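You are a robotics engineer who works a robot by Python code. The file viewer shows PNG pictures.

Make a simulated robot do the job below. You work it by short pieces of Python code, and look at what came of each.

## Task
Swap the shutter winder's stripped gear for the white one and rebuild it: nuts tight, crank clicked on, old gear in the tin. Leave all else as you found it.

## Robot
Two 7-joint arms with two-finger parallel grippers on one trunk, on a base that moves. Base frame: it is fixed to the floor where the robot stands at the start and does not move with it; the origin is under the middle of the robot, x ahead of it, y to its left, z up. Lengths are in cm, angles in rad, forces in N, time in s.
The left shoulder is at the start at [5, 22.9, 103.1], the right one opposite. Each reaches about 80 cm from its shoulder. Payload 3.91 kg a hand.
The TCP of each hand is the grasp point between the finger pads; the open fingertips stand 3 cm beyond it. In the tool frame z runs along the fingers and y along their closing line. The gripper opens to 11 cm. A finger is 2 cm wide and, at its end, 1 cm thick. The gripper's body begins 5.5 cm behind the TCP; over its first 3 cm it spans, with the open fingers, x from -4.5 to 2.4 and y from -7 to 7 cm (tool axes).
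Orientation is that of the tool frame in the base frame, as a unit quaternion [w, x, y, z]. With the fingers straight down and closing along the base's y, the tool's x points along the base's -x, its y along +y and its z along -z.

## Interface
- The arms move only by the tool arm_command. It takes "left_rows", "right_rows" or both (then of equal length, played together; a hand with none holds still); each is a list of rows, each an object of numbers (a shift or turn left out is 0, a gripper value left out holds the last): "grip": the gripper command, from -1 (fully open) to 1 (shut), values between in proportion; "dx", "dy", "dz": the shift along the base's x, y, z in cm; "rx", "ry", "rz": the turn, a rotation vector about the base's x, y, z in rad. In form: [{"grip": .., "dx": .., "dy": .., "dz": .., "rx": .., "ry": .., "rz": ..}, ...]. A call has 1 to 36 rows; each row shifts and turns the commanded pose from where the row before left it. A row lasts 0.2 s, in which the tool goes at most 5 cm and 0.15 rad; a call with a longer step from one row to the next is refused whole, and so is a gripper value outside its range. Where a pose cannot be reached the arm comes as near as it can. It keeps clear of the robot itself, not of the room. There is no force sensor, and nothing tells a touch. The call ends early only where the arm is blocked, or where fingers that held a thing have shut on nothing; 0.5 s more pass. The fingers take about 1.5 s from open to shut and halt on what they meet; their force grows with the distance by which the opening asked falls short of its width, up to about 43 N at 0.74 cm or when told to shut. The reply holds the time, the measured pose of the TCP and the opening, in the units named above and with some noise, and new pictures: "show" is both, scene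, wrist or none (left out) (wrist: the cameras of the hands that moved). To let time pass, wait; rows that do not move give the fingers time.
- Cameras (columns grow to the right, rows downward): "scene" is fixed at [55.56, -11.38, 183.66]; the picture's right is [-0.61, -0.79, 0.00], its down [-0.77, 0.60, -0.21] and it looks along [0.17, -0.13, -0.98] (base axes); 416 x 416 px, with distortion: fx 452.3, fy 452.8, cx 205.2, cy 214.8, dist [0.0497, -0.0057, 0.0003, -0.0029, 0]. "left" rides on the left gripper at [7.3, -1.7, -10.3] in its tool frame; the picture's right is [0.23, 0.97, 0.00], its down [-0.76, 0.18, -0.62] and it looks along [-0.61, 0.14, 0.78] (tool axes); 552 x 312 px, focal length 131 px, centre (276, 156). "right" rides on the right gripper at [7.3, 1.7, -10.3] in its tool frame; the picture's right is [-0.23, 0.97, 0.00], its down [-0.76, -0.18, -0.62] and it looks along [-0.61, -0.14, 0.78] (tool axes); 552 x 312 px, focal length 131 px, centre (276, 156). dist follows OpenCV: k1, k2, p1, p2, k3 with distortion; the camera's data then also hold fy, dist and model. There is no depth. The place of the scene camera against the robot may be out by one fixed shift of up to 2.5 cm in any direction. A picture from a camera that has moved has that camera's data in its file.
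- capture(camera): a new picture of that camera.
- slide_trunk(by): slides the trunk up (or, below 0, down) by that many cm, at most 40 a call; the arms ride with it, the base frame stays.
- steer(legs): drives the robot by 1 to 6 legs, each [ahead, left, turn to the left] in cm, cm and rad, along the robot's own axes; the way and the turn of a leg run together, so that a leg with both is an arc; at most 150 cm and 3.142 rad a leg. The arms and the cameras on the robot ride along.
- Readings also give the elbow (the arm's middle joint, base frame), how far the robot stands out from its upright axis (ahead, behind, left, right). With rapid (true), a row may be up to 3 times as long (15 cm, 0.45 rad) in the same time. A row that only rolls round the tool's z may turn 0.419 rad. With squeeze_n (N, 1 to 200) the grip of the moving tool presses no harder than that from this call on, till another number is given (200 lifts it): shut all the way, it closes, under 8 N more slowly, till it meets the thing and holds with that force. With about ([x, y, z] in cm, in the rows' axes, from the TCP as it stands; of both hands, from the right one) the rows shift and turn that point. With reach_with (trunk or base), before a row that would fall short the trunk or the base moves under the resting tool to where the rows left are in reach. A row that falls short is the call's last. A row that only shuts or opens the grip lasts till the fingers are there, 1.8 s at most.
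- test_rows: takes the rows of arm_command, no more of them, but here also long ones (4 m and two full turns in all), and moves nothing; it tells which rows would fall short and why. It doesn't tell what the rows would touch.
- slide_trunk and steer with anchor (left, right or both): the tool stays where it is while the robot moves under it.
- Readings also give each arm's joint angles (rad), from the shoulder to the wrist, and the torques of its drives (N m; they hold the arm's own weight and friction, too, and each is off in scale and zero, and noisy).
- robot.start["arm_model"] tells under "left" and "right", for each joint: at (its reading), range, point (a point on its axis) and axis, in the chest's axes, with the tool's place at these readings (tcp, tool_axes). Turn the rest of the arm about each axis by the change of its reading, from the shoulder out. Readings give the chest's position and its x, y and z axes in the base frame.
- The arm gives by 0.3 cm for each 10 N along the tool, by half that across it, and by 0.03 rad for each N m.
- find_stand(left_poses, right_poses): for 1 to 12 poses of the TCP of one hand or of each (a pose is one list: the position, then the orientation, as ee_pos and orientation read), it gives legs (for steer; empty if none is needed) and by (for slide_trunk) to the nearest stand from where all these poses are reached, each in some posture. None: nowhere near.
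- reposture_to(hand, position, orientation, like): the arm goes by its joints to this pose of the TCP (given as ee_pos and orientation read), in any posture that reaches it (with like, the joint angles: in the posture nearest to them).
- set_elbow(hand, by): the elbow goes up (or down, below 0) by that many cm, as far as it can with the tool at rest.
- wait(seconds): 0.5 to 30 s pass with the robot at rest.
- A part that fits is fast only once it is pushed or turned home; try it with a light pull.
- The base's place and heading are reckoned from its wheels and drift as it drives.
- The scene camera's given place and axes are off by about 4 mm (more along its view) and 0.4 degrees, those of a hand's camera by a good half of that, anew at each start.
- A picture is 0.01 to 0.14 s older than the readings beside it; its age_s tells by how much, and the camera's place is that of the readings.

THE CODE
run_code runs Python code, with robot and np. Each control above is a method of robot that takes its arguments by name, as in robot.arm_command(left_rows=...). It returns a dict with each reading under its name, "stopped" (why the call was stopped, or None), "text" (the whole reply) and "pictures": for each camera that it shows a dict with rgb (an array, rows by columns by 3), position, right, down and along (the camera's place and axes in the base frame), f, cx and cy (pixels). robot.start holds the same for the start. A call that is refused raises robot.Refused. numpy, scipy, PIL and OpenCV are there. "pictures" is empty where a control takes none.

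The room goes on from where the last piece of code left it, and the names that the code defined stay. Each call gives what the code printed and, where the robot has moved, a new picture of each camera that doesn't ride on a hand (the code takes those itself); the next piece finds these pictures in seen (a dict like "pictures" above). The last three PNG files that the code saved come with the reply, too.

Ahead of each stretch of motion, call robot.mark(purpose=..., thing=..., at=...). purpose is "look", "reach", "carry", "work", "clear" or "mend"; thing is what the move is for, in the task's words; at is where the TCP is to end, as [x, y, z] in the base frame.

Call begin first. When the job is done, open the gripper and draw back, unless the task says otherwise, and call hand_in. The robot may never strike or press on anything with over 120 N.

Request:
begin()

```text
The code runs in /workdir/runs/start0.
t: 0.0
left_ee_pos: [54.53, 17.78, 104.49]
left_orientation: [0.0, -0.001, 1.0, 0.0]
left_finger_gap: 10.97
left_joint angles: [1.82, 0.436, -1.295, 1.117, 1.616, -2.011, 0.723]
left_joint torques: [23.37, -0.23, 5.26, -0.26, -0.12, 0.01, -0.17]
left_elbow: [32.8, 34.05, 110.74]
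right_ee_pos: [39.43, -27.28, 110.92]
right_orientation: [0.0, 0.0, 1.0, -0.001]
right_finger_gap: 10.98
right_joint angles: [-0.307, 2.426, 0.686, 1.665, -0.745, 1.663, -2.571]
right_joint torques: [9.0, 6.62, 3.04, -5.1, 0.06, 0.01, -0.01]
right_elbow: [13.87, -42.04, 125.6]
trunk travel left (down, up): [-25.1, 25.2]
robot x, y, heading: [0.19, 0.1, -0.0]
stands out: [59.4, 29.5, 41.3, 49.7]
chest position: [0.06, 0.01, 102.97]
chest axes: [[1.0, 0.0, 0.0], [0.0, 1.0, 0.0], [0.0, 0.0, 1.0]]
at 0 s; pictures: scene
```

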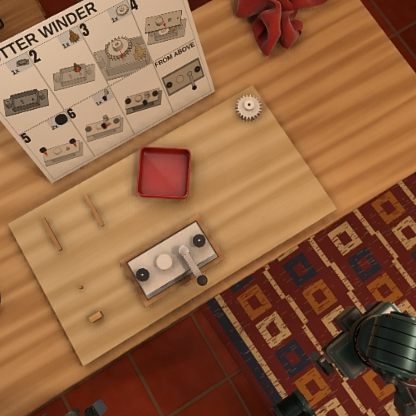

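```python
from PIL import Image
import cv2
print(robot.start.keys())
print(robot.start['arm_model'])
def save(p,name,scale=2,box=None):
    im=Image.fromarray(np.asarray(p['rgb']).astype(np.uint8))
    if box: im=im.crop(box)
    im=im.resize((int(im.width*scale),int(im.height*scale)),Image.LANCZOS)
    im.save(name)
s=robot.capture(camera='scene'); print(s['text'])
p=s['pictures']['scene']
print({k:v for k,v in p.items() if k!='rgb'})
save(p,'s.png',3)
for c in ['left','right']:
    q=robot.capture(camera=c)['pictures'][c]
    print({k:v for k,v in q.items() if k!='rgb'})
    save(q,c+'.png',2)
```

```text
dict_keys(['stopped', 'text', 't', 'left_ee_pos', 'left_orientation', 'left_finger_gap', 'left_joint angles', 'left_joint torques', 'left_elbow', 'right_ee_pos', 'right_orientation', 'right_finger_gap', 'right_joint angles', 'right_joint torques', 'right_elbow', 'trunk travel left (down, up)', 'robot x, y, heading', 'stands out', 'chest position', 'chest axes', 'pictures', 'arm_model'])
{'left': {'at': [1.82003, 0.43616, -1.29521, 1.11701, 1.6167, -2.0101, 0.72292], 'range': [[-1.15192, 2.96706], [-0.40143, 2.56563], [-2.56563, 2.56563], [0.03491, 2.51327], [-2.86234, 2.86234], [-2.00713, 2.00713], [-3.00197, 3.00197]], 'point': [[5.0, 16.46, 0.0], [5.0, 22.9, 0.0], [13.17, 26.83, 2.08], [32.88, 34.25, 7.66], [40.69, 30.03, 11.82], [54.54, 17.82, 20.5], [54.54, 17.81, 15.0]], 'axis': [[0.0, -1.0, 0.0], [-0.2466, 0.0, 0.9691], [-0.8784, -0.4224, -0.2235], [0.3488, -0.2467, -0.9042], [-0.6788, 0.5987, -0.4252], [-0.6615, -0.7499, 0.0002], [0.0002, 0.0001, 1.0]], 'slides': [False, False, False, False, False, False, False], 'tcp': [54.54, 17.81, 1.5], 'tool_axes': [[-1.0, 0.0, 0.0002], [0.0, 1.0, -0.0001], [-0.0002, -0.0001, -1.0]]}, 'right': {'at': [-0.307, 2.42636, 0.68626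, 1.66574, -0.74473, 1.664, -2.57017], 'range': [[-1.15192, 2.96706], [-0.40143, 2.56563], [-2.56563, 2.56563], [0.03491, 2.51327], [-2.86234, 2.86234], [-2.00713, 2.00713], [-3.00197, 3.00197]], 'point': [[5.0, -16.46, 0.0], [5.0, -22.9, 0.0], [7.12, -29.0, 6.69], [13.8, -42.27, 22.63], [22.46, -38.32, 24.99], [39.54, -27.33, 26.9], [39.54, -27.33, 21.4]], 'axis': [[0.0, -1.0, 0.0], [-0.9532, 0.0, 0.3022], [0.2282, -0.6558, 0.7197], [-0.4508, 0.584, 0.6751], [0.8375, 0.5385, 0.0934], [-0.5409, 0.8411, 0.0004], [0.0, 0.0005, -1.0]], 'slides': [False, False, False, False, False, False, False], 'tcp': [39.54, -27.32, 7.9], 'tool_axes': [[-1.0, 0.0, 0.0], [0.0, 1.0, 0.0005], [0.0, 0.0005, -1.0]]}}
taken
{'position': array([ 55.56, -11.38, 183.66]), 'right': array([-0.6106, -0.7919,  0.    ]), 'down': array([-0.7743,  0.597 , -0.2101]), 'along': array([ 0.1664, -0.1283, -0.9777]), 'f': 452.3, 'cx': 205.2, 'cy': 214.8, 'fy': 452.8, 'dist': array([ 0.0497, -0.0057,  0.0003, -0.0029,  0.    ]), 'model': 'radial', 'age_s': 0.122}
{'position': array([ 47.21,  16.27, 114.9 ]), 'right': array([-2.271e-01,  9.738e-01, -8.000e-04]), 'down': array([0.7621, 0.1783, 0.6224]), 'along': array([ 0.6064,  0.1408, -0.7827]), 'f': 131.4, 'cx': 276.0, 'cy': 156.0, 'age_s': 0.108}
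{'position': array([ 32.37, -25.65, 121.33]), 'right': array([0.2275, 0.9737, 0.0015]), 'down': array([ 0.7607, -0.1787,  0.624 ]), 'along': array([ 0.6079, -0.1409, -0.7815]), 'f': 131.4, 'cx': 276.0, 'cy': 156.0, 'age_s': 0.108}
at 0 s; pictures: s.png, left.png, right.png
```

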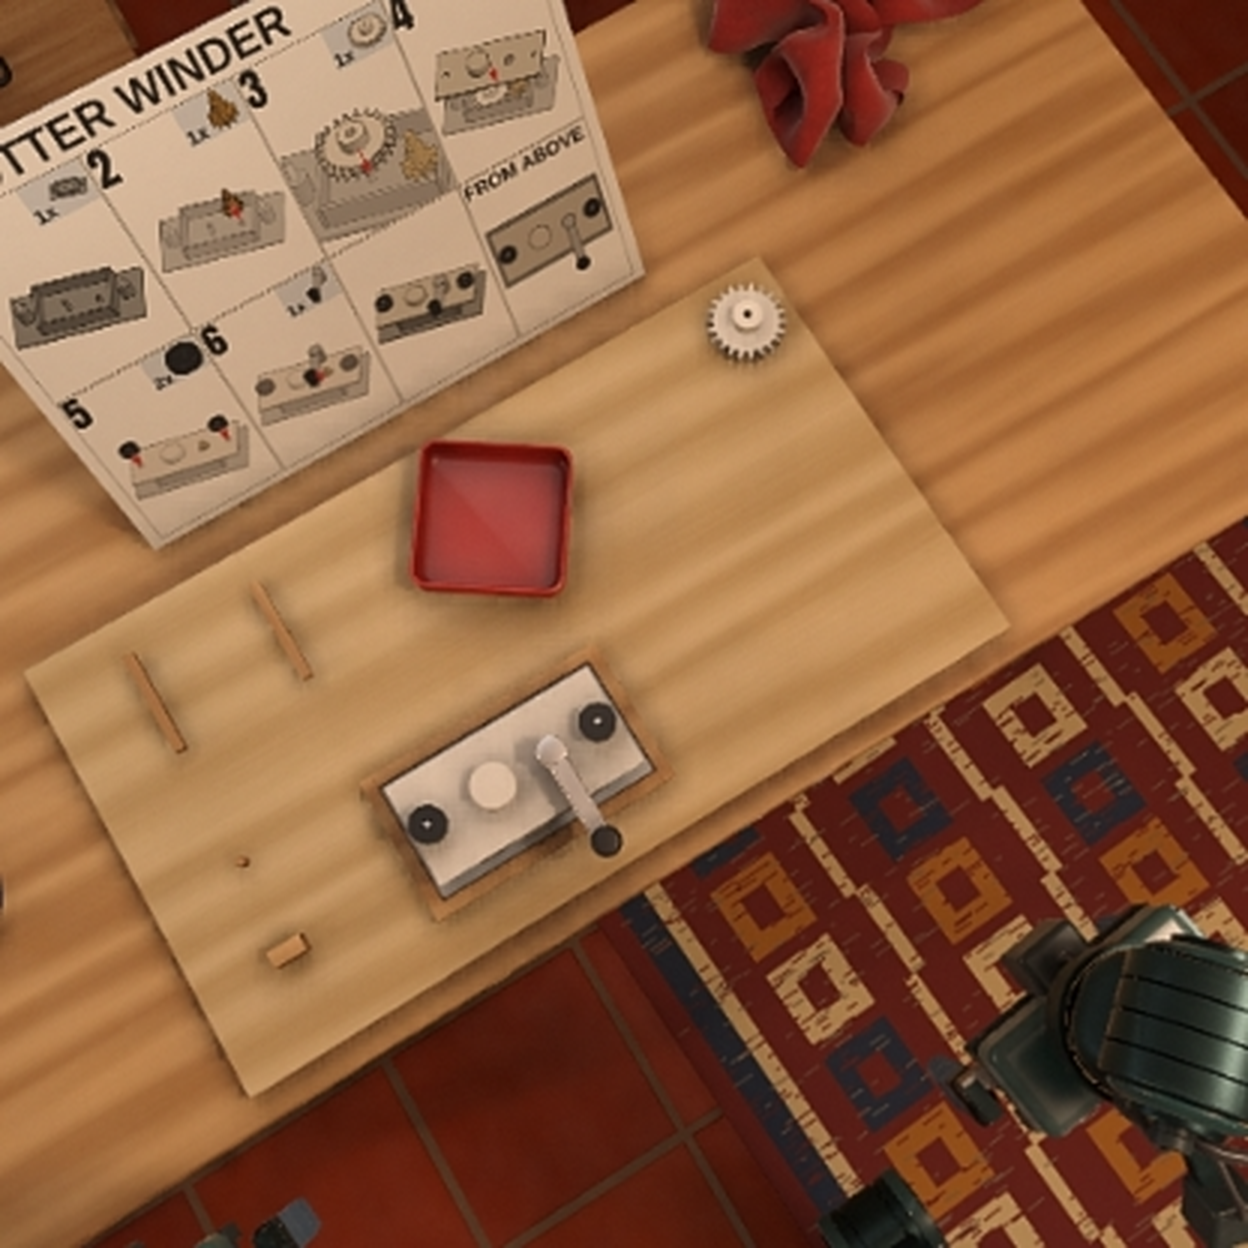

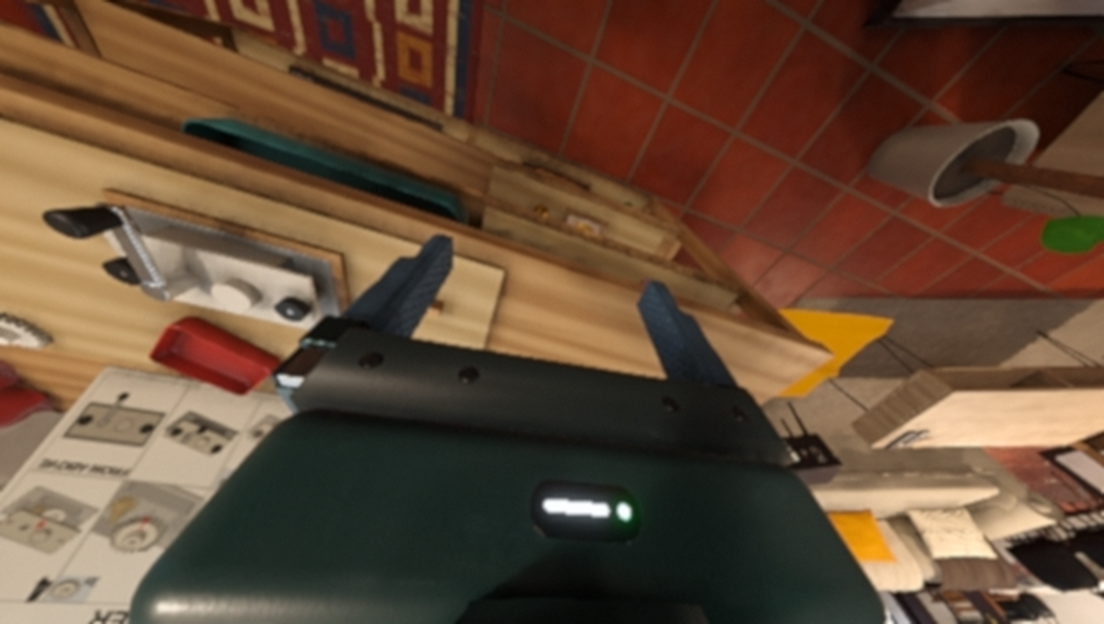

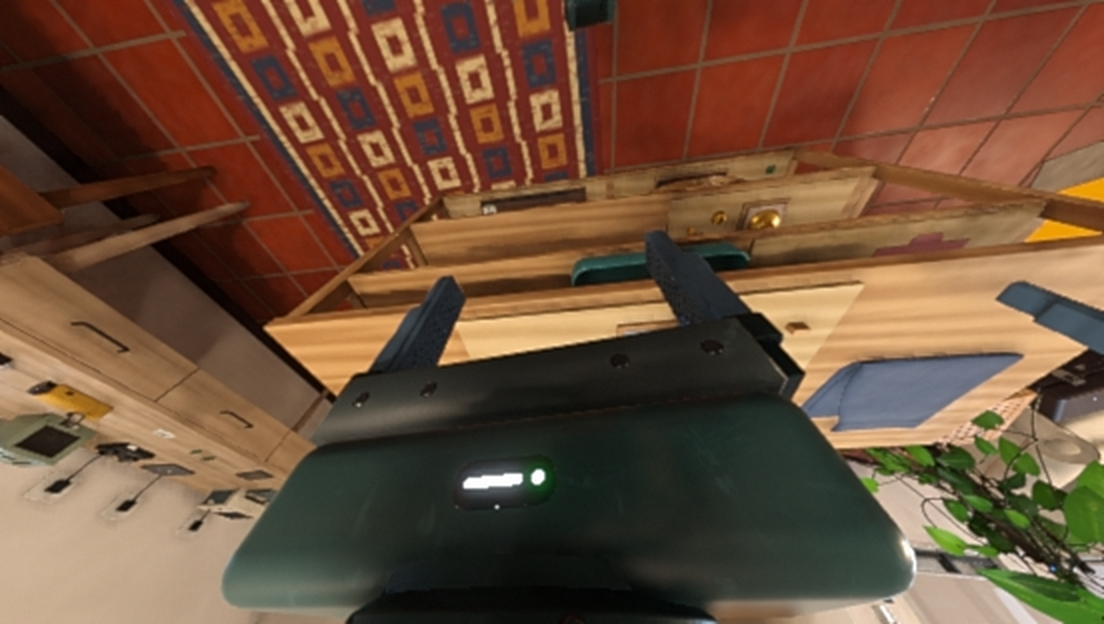

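```python
def avg(cam,n=8):
    ps=[robot.capture(camera=cam)['pictures'][cam] for _ in range(n)]
    p=dict(ps[-1]); p['rgb']=np.mean([np.asarray(q['rgb'],float) for q in ps],0)
    for k in ['position','right','down','along']:
        p[k]=np.mean([q[k] for q in ps],0)
    return p
S0=avg('scene',12)
save(S0,'a.png',6,(0,0,220,190))
save(S0,'b.png',10,(110,205,235,315))
L0=avg('left',8); R0=avg('right',8)
save(L0,'c.png',5,(0,60,280,312))
```

```text
at 0 s; pictures: a.png, b.png, c.png
```

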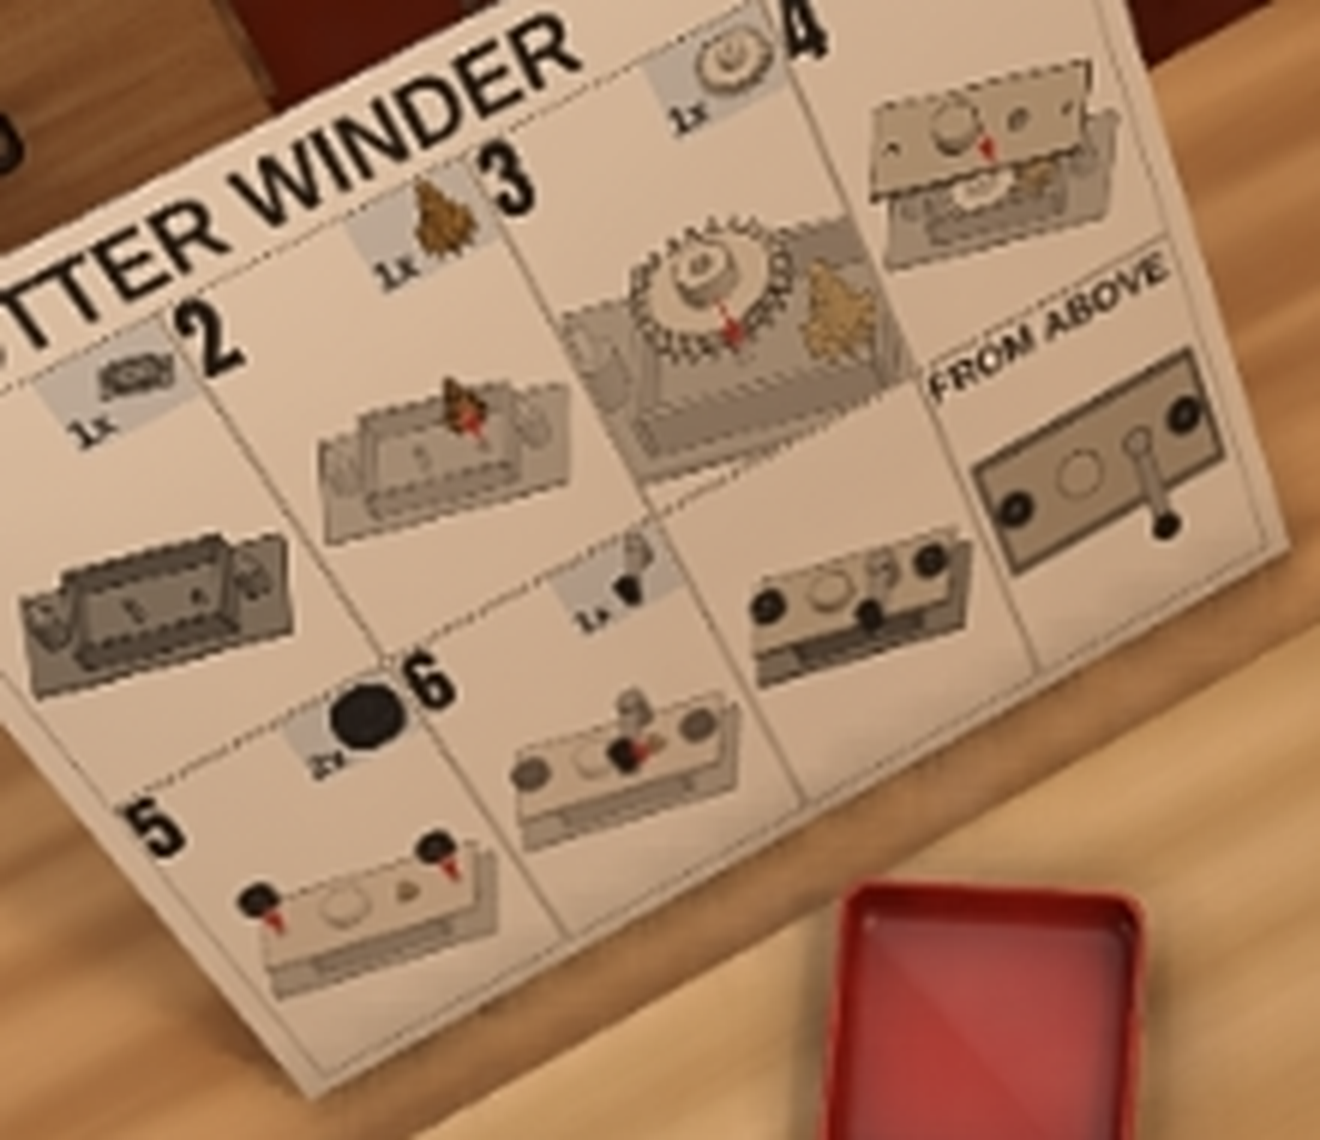

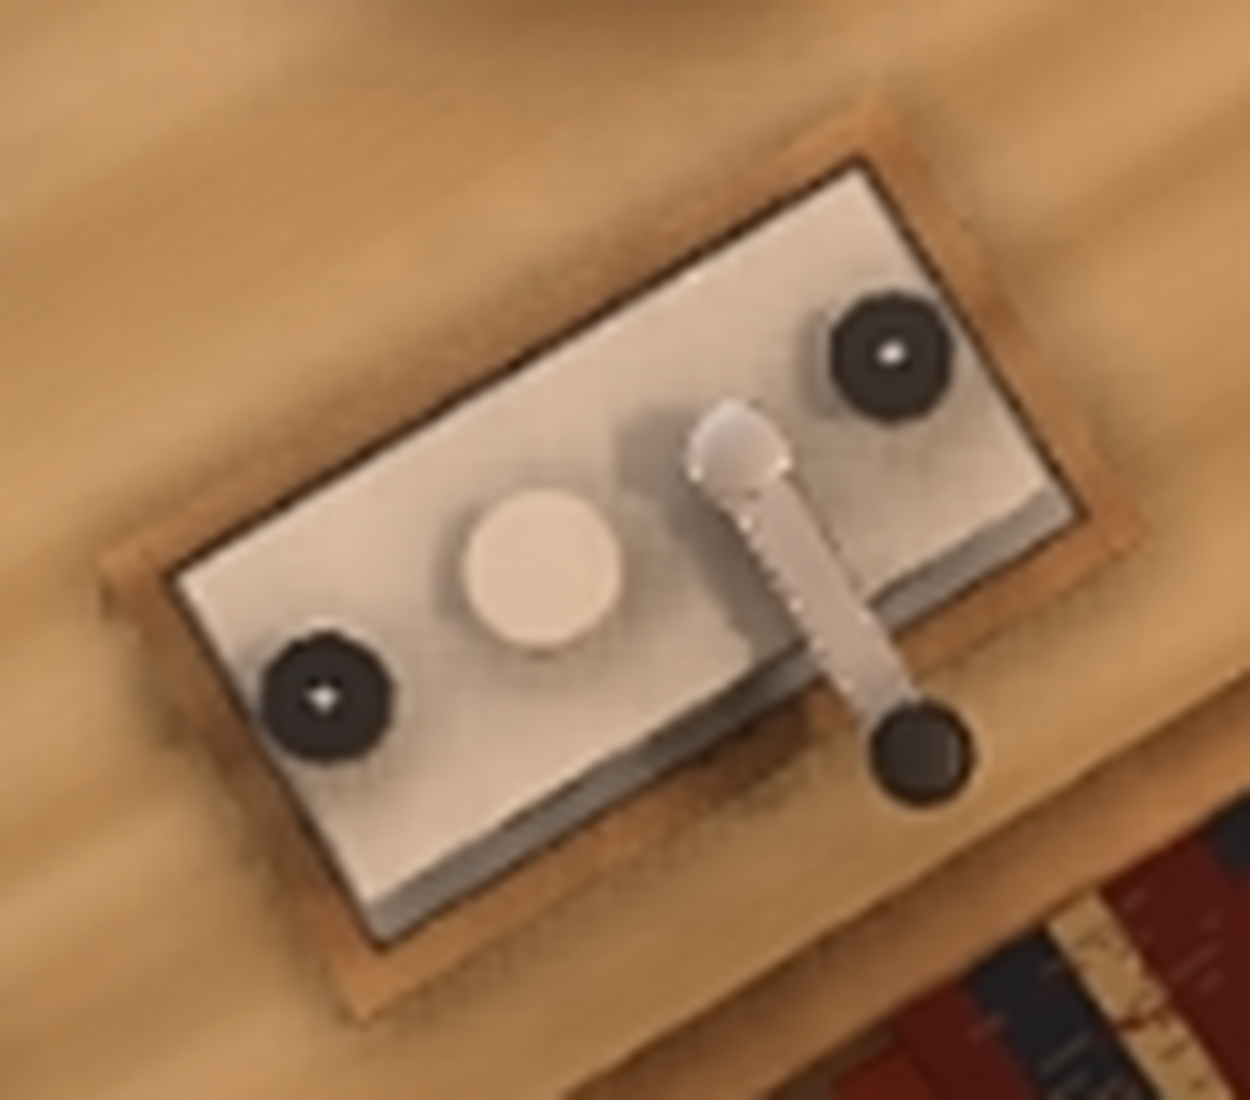

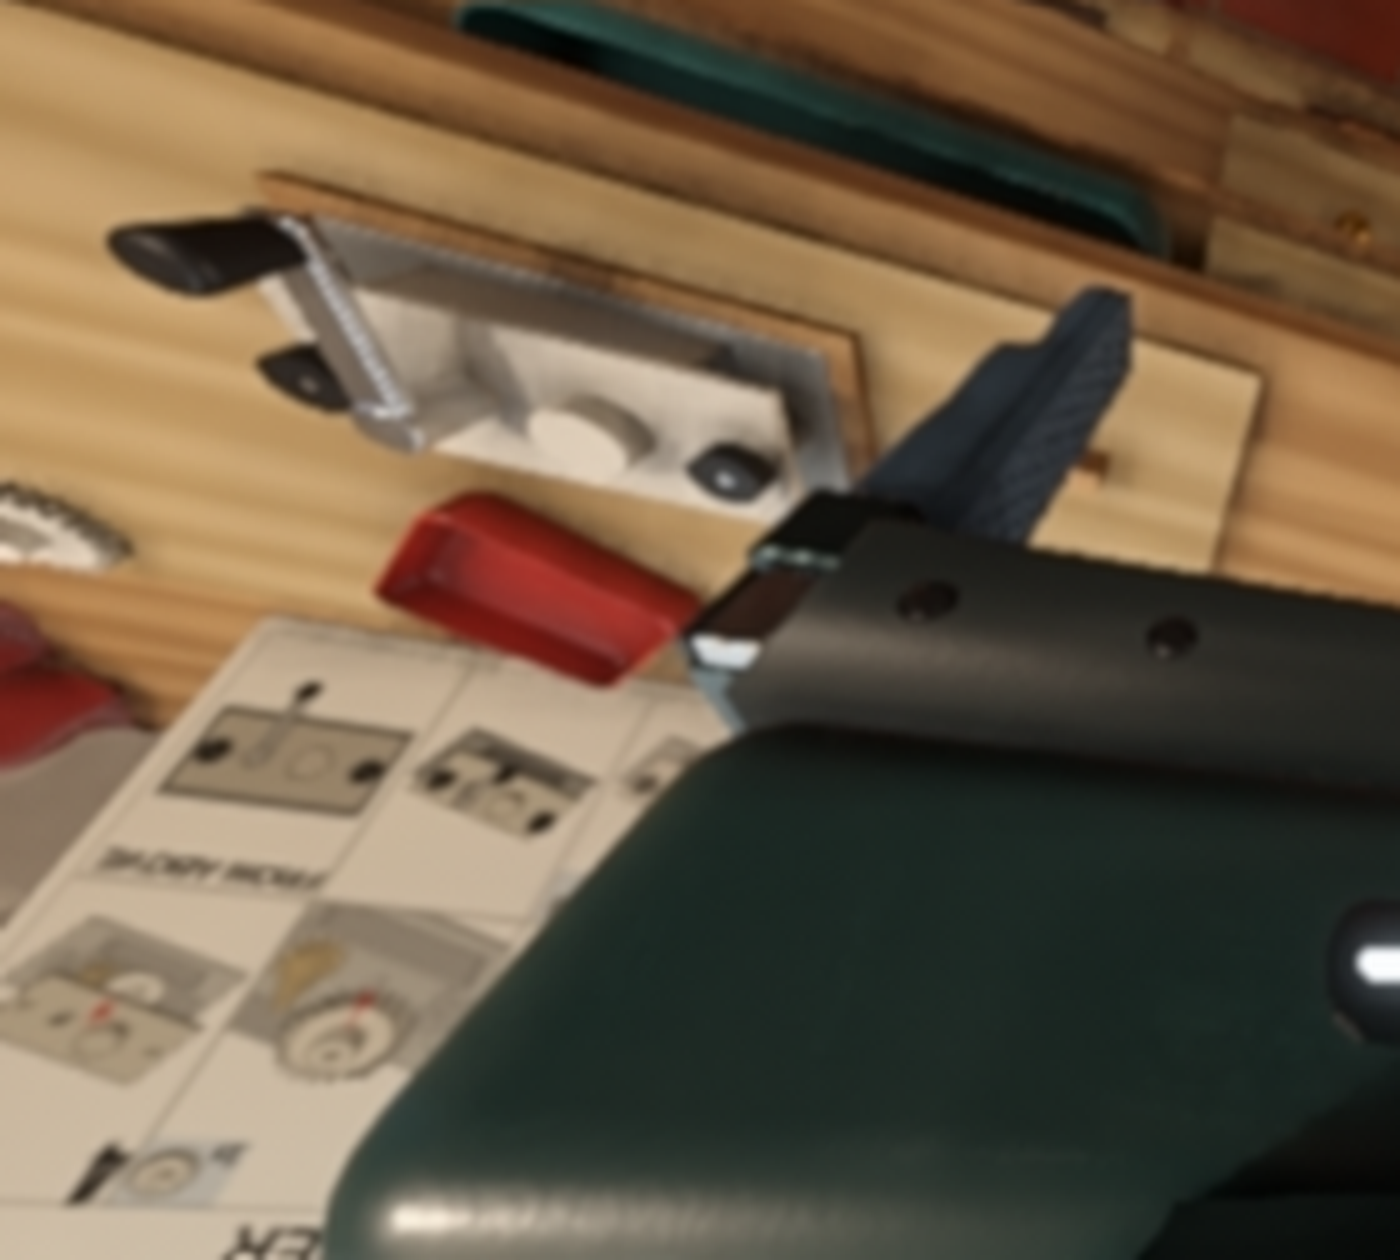

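```python
from scipy.spatial.transform import Rotation as Rot
from scipy.optimize import least_squares
np.set_printoptions(precision=3,suppress=True,linewidth=160)
def Kd(p):
    K=np.array([[p['f'],0,p['cx']],[0,p.get('fy',p['f']),p['cy']],[0,0,1.]])
    d=np.array(p.get('dist',np.zeros(5)),float)
    return K,d
def Rc(p): return np.array([p['right'],p['down'],p['along']],float)
def ray(p,uv):
    K,d=Kd(p)
    n=cv2.undistortPoints(np.array([[uv]],float),K,d)[0,0]
    v=Rc(p).T@np.array([n[0],n[1],1]); return np.array(p['position'],float),v/np.linalg.norm(v)
def proj(p,X):
    X=np.atleast_2d(np.array(X,float)); K,d=Kd(p)
    c=(X-p['position'])@Rc(p).T
    uv,_=cv2.projectPoints(c,np.zeros(3),np.zeros(3),K,d)
    return uv[:,0]
def onz(p,uv,z):
    o,v=ray(p,uv); return o+v*(z-o[2])/v[2]
def tri(obs):
    A=np.zeros((3,3));b=np.zeros(3)
    for p,uv in obs:
        o,v=ray(p,uv);M=np.eye(3)-np.outer(v,v);A+=M;b+=M@o
    X=np.linalg.solve(A,b)
    return X,[np.round(proj(p,X)[0]-uv,1) for p,uv in obs]
def sb(x,y): return (110+x/10-.5,205+y/10-.5)
def lc(x,y): return (x/5-.5,60+y/5-.5)
print('nutL',tri([(S0,sb(323,696)),(L0,lc(727,480))]))
print('nutR',tri([(S0,sb(891,352)),(L0,lc(308,383))]))
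print('knob',tri([(S0,sb(543,567)),(L0,lc(578,443))]))
print('crank knob',tri([(S0,sb(921,752)),(L0,lc(160,260))]))
print('frame corner',tri([(S0,sb(358,1018)),(L0,lc(855,335))]))
print('frame corner2',tri([(S0,sb(1148,530)),(L0,lc(258,178))]))
print('board corner',tri([(S0,(250/3-.5,1096/3-.5)),(L0,lc(1260,375)),(R0,(863/2-.5,283/2-.5))]))
save(S0,'a.png',10,(25,180,135,335))
save(S0,'b.png',16,(225,80,275,130))
save(R0,'c.png',5,(220,110,460,220))
```

```text
nutL (array([69.114, -5.901, 94.06 ]), [array([-0.8, -0.2]), array([-0.7, -0.6])])
nutR (array([ 67.653, -18.945,  94.064]), [array([-0.4, -0.2]), array([-0.4, -0.4])])
knob (array([ 68.481, -10.858,  94.018]), [array([-0.5, -0.2]), array([-0.5, -0.5])])
crank knob (array([ 60.81 , -14.483,  97.297]), [array([-0.4, -0.2]), array([-0.7, -0.6])])
frame corner (array([64.038, -2.446, 89.639]), [array([-0.5, -0.2]), array([-0.4, -0.5])])
frame corner2 (array([ 62.034, -21.239,  89.983]), [array([-0.6, -0.3]), array([-0.8, -0.8])])
board corner (array([62.658, 14.035, 88.588]), [array([-0.9, -0.7]), array([-0.6, -0.7]), array([ 0.6, -0.3])])
at 0 s; pictures: a.png, b.png, c.png
```

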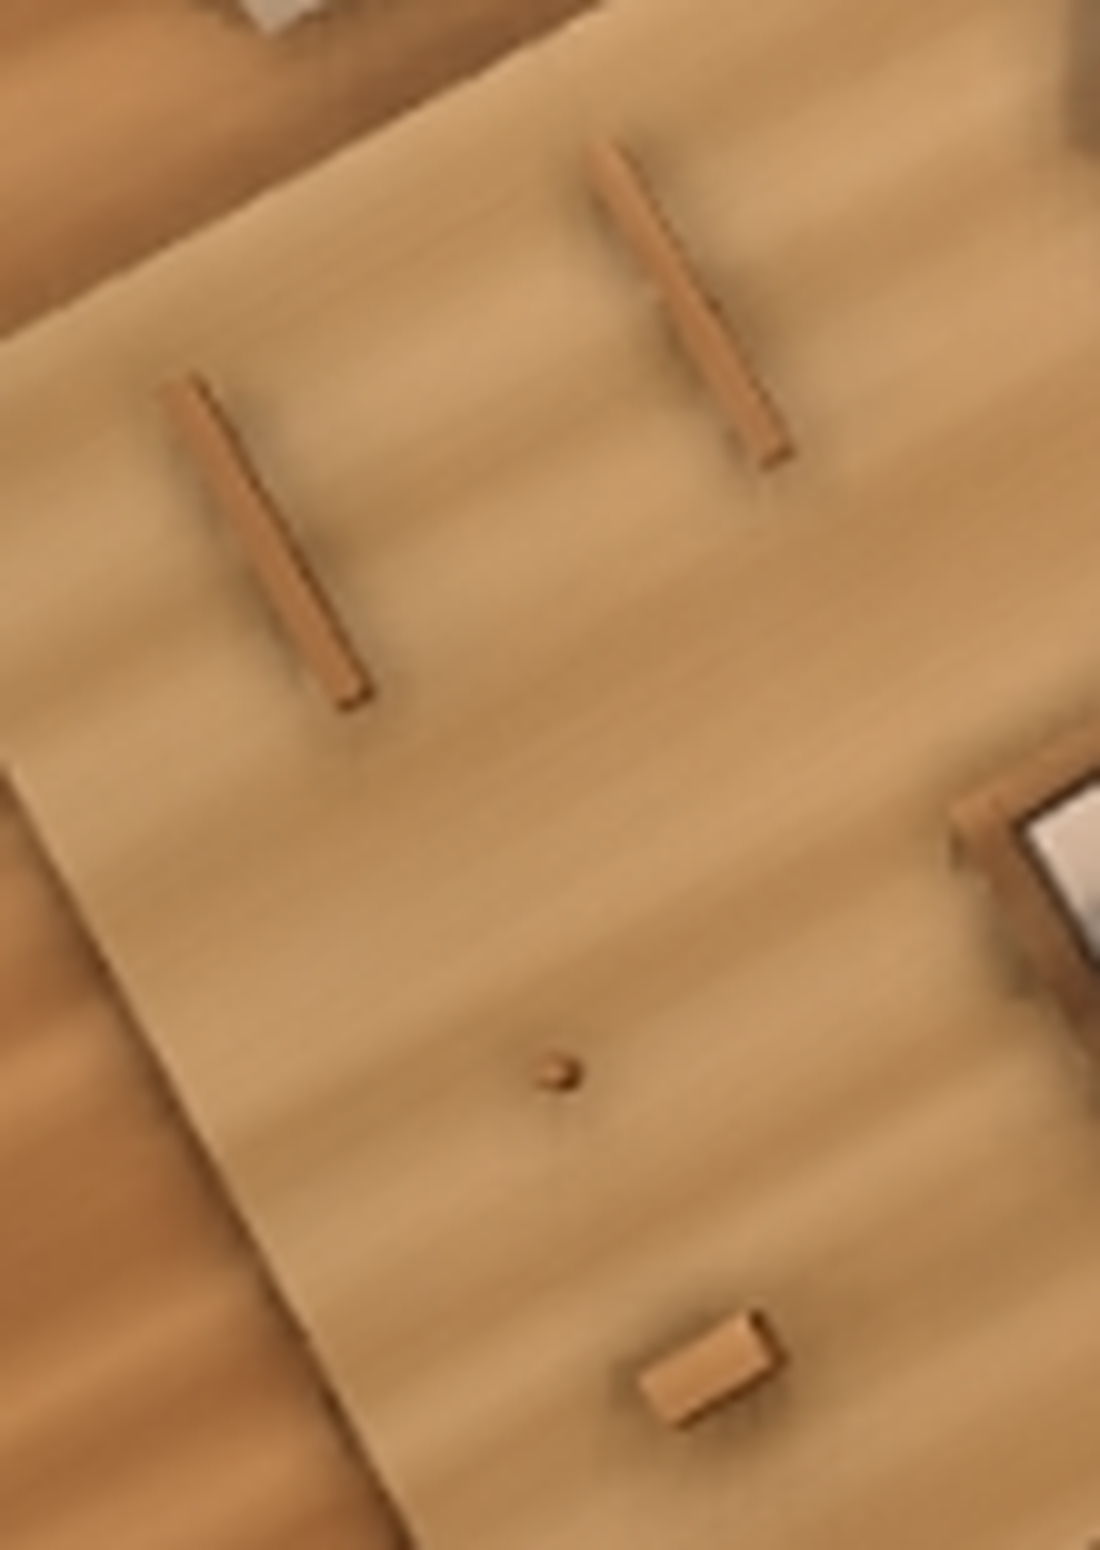

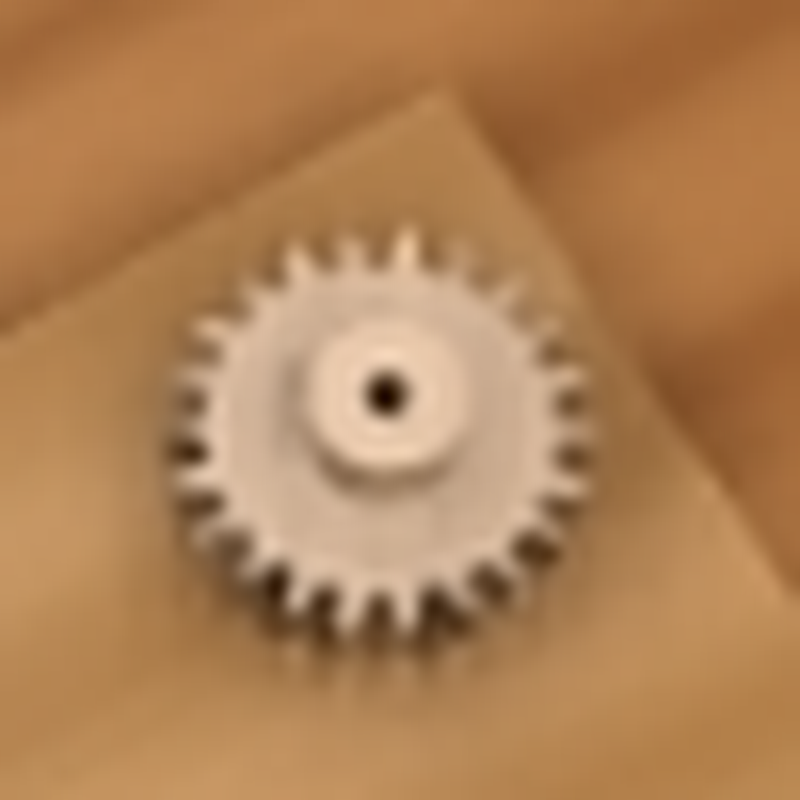

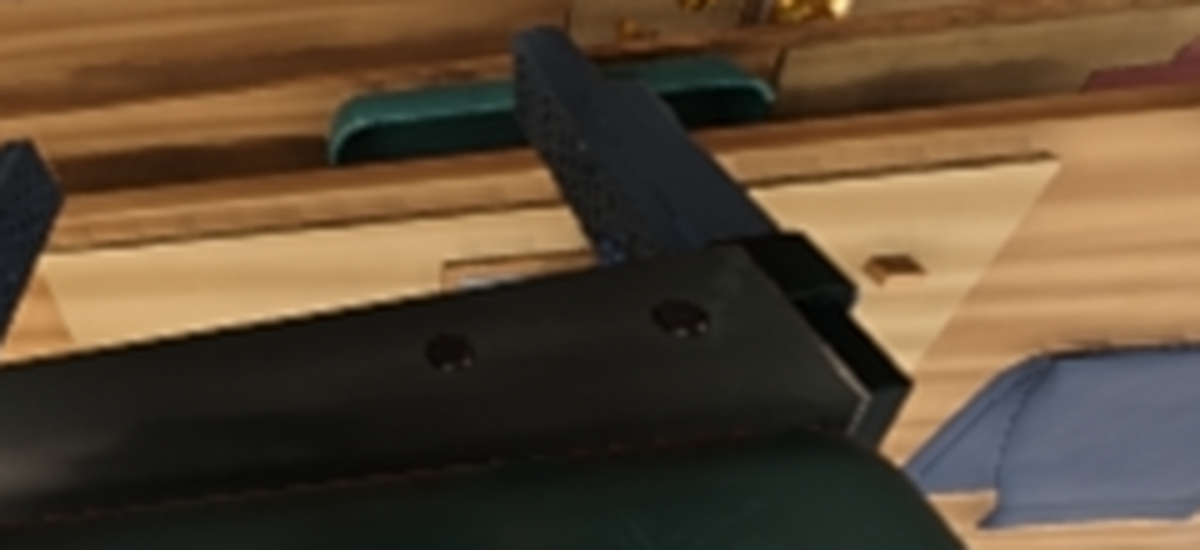

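```python
def s3(x,y): return (x/3-.5,y/3-.5)
def sa(x,y): return (25+x/10-.5,180+y/10-.5)
for n,uv,z in [('gear',(225+386/16-.5,80+394/16-.5),91),('tin',s3(493,517),91),('peg',sa(555,1072),90.5),('block',sa(707,1368),90.5),
 ('r1a',sa(180,385),89.5),('r1b',sa(352,700),89.5),('r2a',sa(603,145),89.5),('r2b',sa(775,458),89.5),
 ('edge1',s3(20,1240),88),('edge2',s3(620,905),88),('edge3',s3(1240,520),88),('sheetL',s3(157,548),88),('sheetR',s3(645,275),88),
 ('b1',s3(25,672),89),('b2',s3(757,257),89),('b3',s3(1010,628),89),('b4',s3(250,1096),89),('wheel',s3(880,1200),15)]:
    print(n,onz(S0,uv,z))
print(tri([(S0,s3(880,1210)),(R0,(590/2,10/2))]))
def qdown(yaw):
    R=Rot.from_euler('z',yaw)*Rot.from_quat([0,1,0,0])
    x,y,z,w=R.as_quat(); return [w,x,y,z]
rp=[[69,-6,96]+qdown(0),[67.6,-19,96]+qdown(0),[86,-39,93]+qdown(0),[83,-16,95]+qdown(0)]
lp=[[68,-15,97]+qdown(0),[82,6,94]+qdown(0),[73,7,93]+qdown(0),[69,-6,96]+qdown(0)]
print(robot.find_stand(left_poses=lp,right_poses=rp))
```

```text
gear [ 85.222 -46.367  91.   ]
tin [ 84.15  -22.272  91.   ]
peg [75.099  5.522 90.5  ]
block [68.412  6.41  90.5  ]
r1a [91.969  3.822 89.5  ]
r1b [84.21   4.709 89.5  ]
r2a [90.905 -6.13  89.5  ]
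r2b [83.084 -5.118 89.5  ]
edge1 [64.276 30.571 88.   ]
edge2 [ 57.217 -12.924  88.   ]
edge3 [ 51.482 -65.725  88.   ]
sheetL [97.997 -1.922 88.   ]
sheetR [ 93.436 -43.301  88.   ]
b1 [95.559 10.238 89.   ]
b2 [ 89.018 -50.589  89.   ]
b3 [ 55.567 -46.829  89.   ]
b4 [62.407 13.86  89.   ]
wheel [ 13.621 -17.648  15.   ]
(array([ 21.181, -15.769,  48.607]), [array([0.1, 0.6]), array([-0.2,  0.6])])
{'stopped': None, 'text': 'legs: None\nby: None', 'legs': None, 'by': None, 'pictures': {}}
at 0 s; pictures: scene
```

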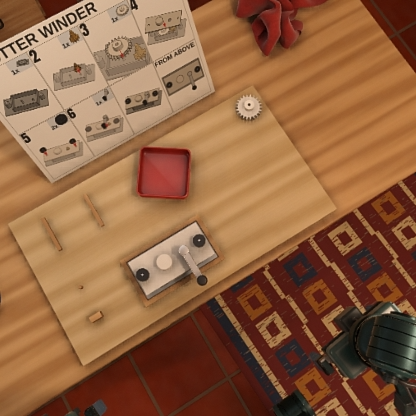

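```python
yw=-0.111
for nm,kw in [('gear',dict(right_poses=[[85.2,-46.4,93]+qdown(yw)])),
   ('gear+winder',dict(right_poses=[[85.2,-46.4,93]+qdown(yw),[68.5,-11,94]+qdown(yw),[84,-22,94]+qdown(yw)])),
   ('rest',dict(left_poses=[[87.5,1,94]+qdown(yw)])),
   ('rest+w',dict(left_poses=[[87.5,1,94]+qdown(yw),[68,-15,97]+qdown(yw)])),
   ('both',dict(left_poses=[[87.5,1,94]+qdown(yw)],right_poses=[[85.2,-46.4,93]+qdown(yw)])),
   ('w',dict(right_poses=[[68.5,-11,94]+qdown(yw)])),
   ('w2',dict(right_poses=[[75,-30,94]+qdown(yw)])),
   ('w3',dict(right_poses=[[80,-30,94]+qdown(yw)])),
   ('w4',dict(right_poses=[[85,-30,94]+qdown(yw)])),
   ('w5',dict(right_poses=[[90,-30,94]+qdown(yw)])),
   ]:
    print(nm,robot.find_stand(**kw)['text'].replace('\n',' '))
```

```text
gear legs: [[22.5, -22.5, 0.0], [0.0, 0.0, 0.524]] by: 0.0
gear+winder legs: [[22.5, -15.0, 0.0], [0.0, 0.0, 0.524]] by: 0.0
rest legs: [[22.5, -15.0, 0.0], [0.0, 0.0, -0.524]] by: 10.0
rest+w legs: [[22.5, -15.0, 0.0], [0.0, 0.0, -0.524]] by: 10.0
both legs: None by: None
w legs: [[15.0, 7.5, 0.0]] by: 10.0
w2 legs: [[22.5, -7.5, 0.0]] by: 0.0
w3 legs: [[22.5, 0.0, 0.0], [0.0, 0.0, 0.262]] by: 0.0
w4 legs: [[22.5, -7.5, 0.0], [0.0, 0.0, 0.524]] by: 0.0
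w5 legs: [[22.5, -7.5, 0.0], [0.0, 0.0, 1.047]] by: 0.0
at 0 s; pictures: scene
```

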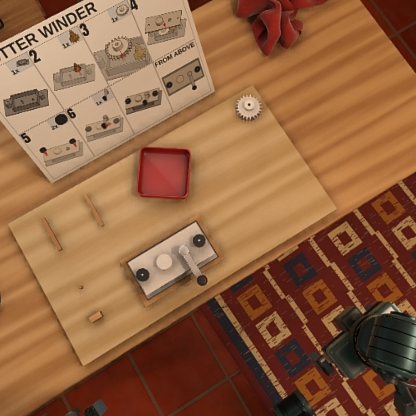

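```python
for nm,kw in [('a',dict(left_poses=[[90,45,94]+qdown(yw)])),
   ('b',dict(left_poses=[[100,45,94]+qdown(yw)])),
   ('c',dict(left_poses=[[30,120,94]+qdown(yw)])),
   ('d',dict(left_poses=[[90,53,94]+qdown(yw)],right_poses=[[90,7,94]+qdown(yw)])),
   ('e',dict(left_poses=[[85,53,94]+qdown(yw)],right_poses=[[85,7,94]+qdown(yw)])),
   ('f',dict(left_poses=[[85,3,94]+qdown(yw)],right_poses=[[85,-43,94]+qdown(yw)])),
   ('g',dict(left_poses=[[80,3,94]+qdown(yw)],right_poses=[[80,-43,94]+qdown(yw)])),
   ]:
    print(nm,robot.find_stand(**kw)['text'].replace('\n',' '))
AM=robot.start['arm_model']
def fk(side,q):
    m=AM[side];R=np.eye(3);t=np.zeros(3);pts=[]
    for i in range(7):
        a=np.array(m['axis'][i]);a=a/np.linalg.norm(a);p=np.array(m['point'][i])
        pts.append(R@p+t)
        Ri=Rot.from_rotvec(a*(q[i]-m['at'][i])).as_matrix()
        t=R@(p-Ri@p)+t;R=R@Ri
    return R@np.array(m['tcp'])+t,R@np.array(m['tool_axes']).T,pts
print(fk('left',AM['left']['at'])[:2])
print(fk('left',np.zeros(7)));print(fk('right',np.zeros(7)))
```

```text
a legs: [[30.0, 15.0, 0.0], [0.0, 0.0, -0.524]] by: 0.0
b legs: [[30.0, 30.0, 0.0], [0.0, 0.0, -1.047]] by: 0.0
c legs: [[15.0, 52.5, 0.0]] by: 0.0
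d legs: [[30.0, 30.0, 0.0]] by: 10.0
e legs: [[30.0, 30.0, 0.0]] by: 10.0
f legs: [[22.5, -15.0, 0.0]] by: 10.0
g legs: [[22.5, -15.0, 0.0]] by: 10.0
(array([54.54, 17.81,  1.5 ]), array([[-1.,  0., -0.],
       [ 0.,  1., -0.],
       [ 0., -0., -1.]]))
(array([  5.007,  22.9  , -79.996]), array([[-1., -0., -0.],
       [-0.,  1.,  0.],
       [ 0.,  0., -1.]]), [array([ 5.  , 16.46,  0.  ]), array([ 5. , 22.9,  0. ]), array([ 5.   , 22.9  , -9.302]), array([  6.999,  22.902, -30.997]), array([  4.995,  22.899, -40.593]), array([  4.998,  22.904, -60.996]), array([  5.005,  22.898, -66.496])])
(array([  4.998, -22.897, -79.996]), array([[-1.,  0.,  0.],
       [ 0.,  1., -0.],
       [-0., -0., -1.]]), [array([  5.  , -16.46,   0.  ]), array([  5. , -22.9,   0. ]), array([  4.999, -22.897,  -9.298]), array([  7.003, -22.898, -30.996]), array([  4.999, -22.894, -40.596]), array([  4.995, -22.901, -60.996]), array([  4.997, -22.9  , -66.496])])
at 0 s; pictures: scene
```

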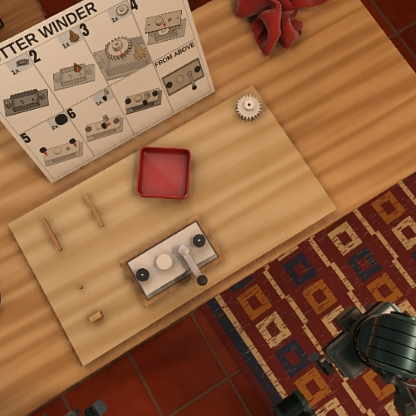

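```python
robot.mark(purpose='reach',thing='shutter winder',at=[82.7,1.6,119.5])
r=robot.slide_trunk(by=15); print(r['text'])
r=robot.steer(legs=[[26.7,-8.6,-0.111]]); print(r['text'])
print({k:v for k,v in r['pictures']['scene'].items() if k!='rgb'})
S1=avg('scene',8);L1=avg('left',8);R1=avg('right',8)
save(S1,'a.png',2.5);save(L1,'b.png',2.5);save(R1,'c.png',2.5)
```

```text
t: 2.4
left_ee_pos: [54.54, 17.84, 119.52]
left_orientation: [0.0, -0.001, 1.0, 0.0]
left_finger_gap: 10.97
left_joint angles: [1.817, 0.438, -1.295, 1.121, 1.616, -2.009, 0.724]
left_joint torques: [23.22, -0.39, 5.54, 0.14, -0.12, -0.12, -0.19]
left_elbow: [32.72, 34.35, 125.76]
right_ee_pos: [39.55, -27.19, 125.86]
right_orientation: [0.0, 0.0, 1.0, -0.001]
right_finger_gap: 10.98
right_joint angles: [-0.309, 2.424, 0.688, 1.669, -0.747, 1.663, -2.567]
right_joint torques: [9.61, 7.26, 3.31, -5.47, 0.15, 0.14, -0.06]
right_elbow: [13.84, -42.59, 140.7]
trunk travel left (down, up): [-40.1, 10.2]
robot x, y, heading: [0.19, 0.1, -0.0]
stands out: [59.4, 29.5, 41.3, 49.8]
chest position: [0.09, -0.03, 118.14]
chest axes: [[1.0, 0.0, -0.0002], [0.0, 1.0, 0.0], [0.0002, 0.0, 1.0]]
t: 5.0
left_ee_pos: [82.5, 1.16, 119.57]
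left_orientation: [-0.001, 0.057, 0.998, 0.0]
left_finger_gap: 10.97
left_joint angles: [1.819, 0.438, -1.295, 1.119, 1.616, -2.009, 0.724]
left_joint torques: [22.53, -0.23, 5.59, 0.06, -0.14, -0.05, -0.11]
left_elbow: [63.07, 20.37, 125.47]
right_ee_pos: [62.42, -41.78, 125.98]
right_orientation: [0.0, 0.057, 0.998, 0.001]
right_finger_gap: 10.98
right_joint angles: [-0.309, 2.426, 0.688, 1.667, -0.745, 1.663, -2.569]
right_joint torques: [8.65, 7.24, 3.08, -5.37, 0.02, -0.09, -0.04]
right_elbow: [35.07, -54.0, 140.75]
trunk travel left (down, up): [-40.1, 10.2]
robot x, y, heading: [26.18, -9.78, -0.115]
stands out: [59.3, 29.5, 41.3, 49.8]
chest position: [26.26, -10.3, 118.1]
chest axes: [[0.9933, -0.1157, 0.0], [0.1157, 0.9933, 0.0], [0.0, 0.0, 1.0]]
{'position': array([ 55.57, -11.38, 183.66]), 'right': array([-0.611, -0.792,  0.   ]), 'down': array([-0.774,  0.597, -0.21 ]), 'along': array([ 0.166, -0.128, -0.978]), 'f': 452.3, 'cx': 205.2, 'cy': 214.8, 'fy': 452.8, 'dist': array([ 0.05 , -0.006,  0.   , -0.003,  0.   ]), 'model': 'radial', 'age_s': 0.096}
at 5 s; pictures: scene, a.png, b.png, c.png
```

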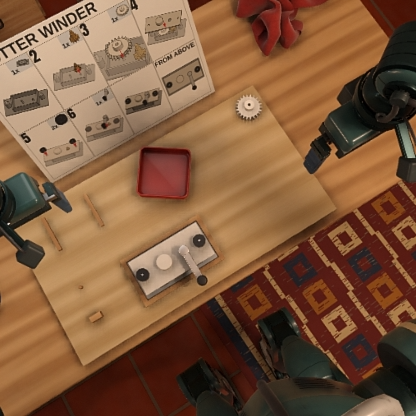

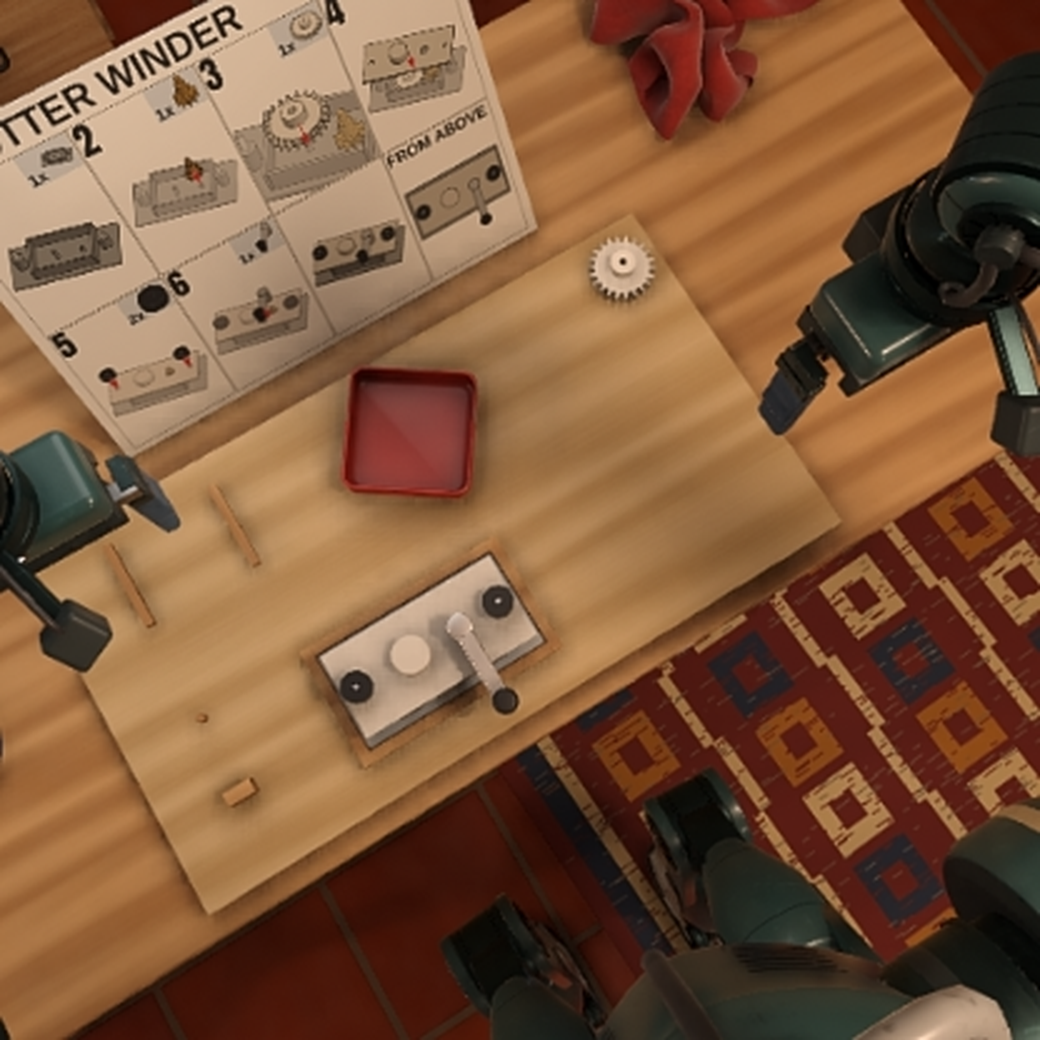

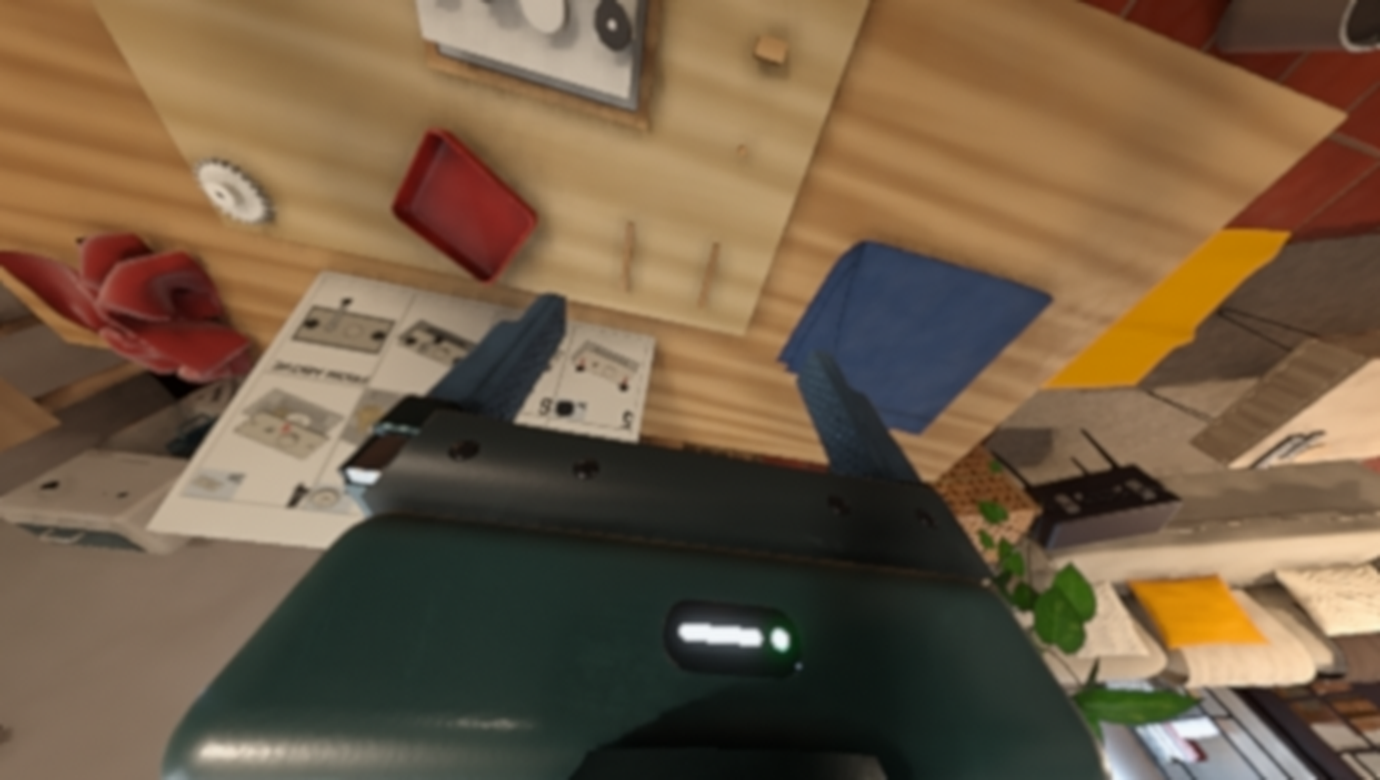

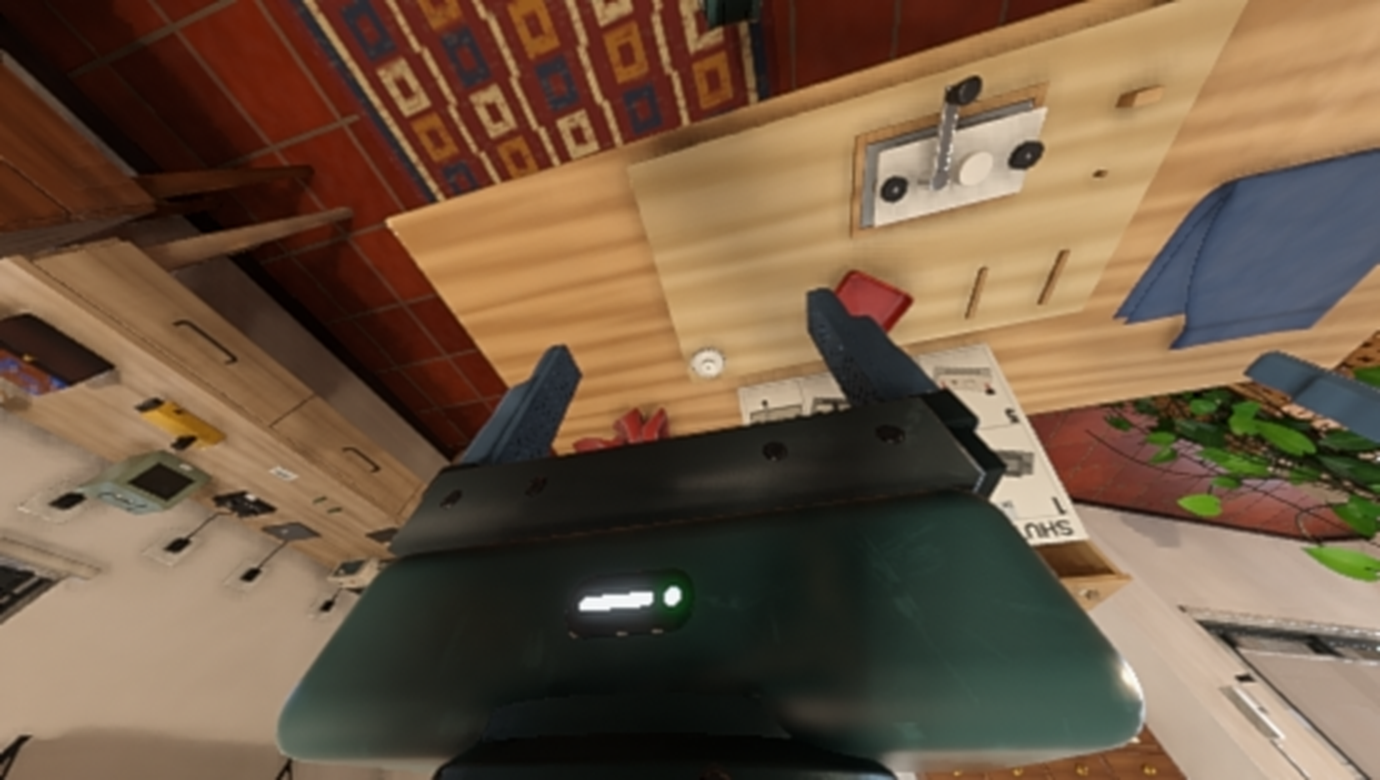

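```python
from PIL import ImageDraw
def zoom(p,name,box,scale=10,pts=None,lines=None,gamma=1.0,grid=True):
    a=np.clip(np.asarray(p['rgb'],float)/255,0,1)**gamma*255
    x0,y0,x1,y1=[int(b) for b in box]
    M=np.array([[1/scale,0,x0+0.5/scale],[0,1/scale,y0+0.5/scale]])
    a=cv2.warpAffine(a.astype(np.float32),M,(int((x1-x0)*scale),int((y1-y0)*scale)),flags=cv2.INTER_CUBIC|cv2.WARP_INVERSE_MAP)
    im=Image.fromarray(np.clip(a,0,255).astype(np.uint8));d=ImageDraw.Draw(im)
    T=lambda uv:((uv[0]-x0)*scale,(uv[1]-y0)*scale)
    if grid:
        for x in range((x0//10+1)*10,x1,10): d.line([T((x,y0)),((x-x0)*scale,8)],fill=(0,255,255));d.text(((x-x0)*scale+2,8),str(x),fill=(0,255,255))
        for y in range((y0//10+1)*10,y1,10): d.line([T((x0,y)),(8,(y-y0)*scale)],fill=(0,255,255));d.text((10,(y-y0)*scale-5),str(y),fill=(0,255,255))
    if pts is not None:
        for uv in proj(p,pts):
            x,y=T(uv);d.line([x-5,y,x+5,y],fill=(0,255,0));d.line([x,y-5,x,y+5],fill=(0,255,0))
    for l in (lines or []):
        d.line([T(uv) for uv in proj(p,l)],fill=(0,255,0))
    if name: im.save(name)
    return im
zoom(L1,'a.png',(150,0,330,130),7)
zoom(R1,'b.png',(330,20,480,135),9)
zoom(S1,'c.png',(70,205,230,330),8)
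```

```text
at 5 s; pictures: a.png, b.png, c.png
```

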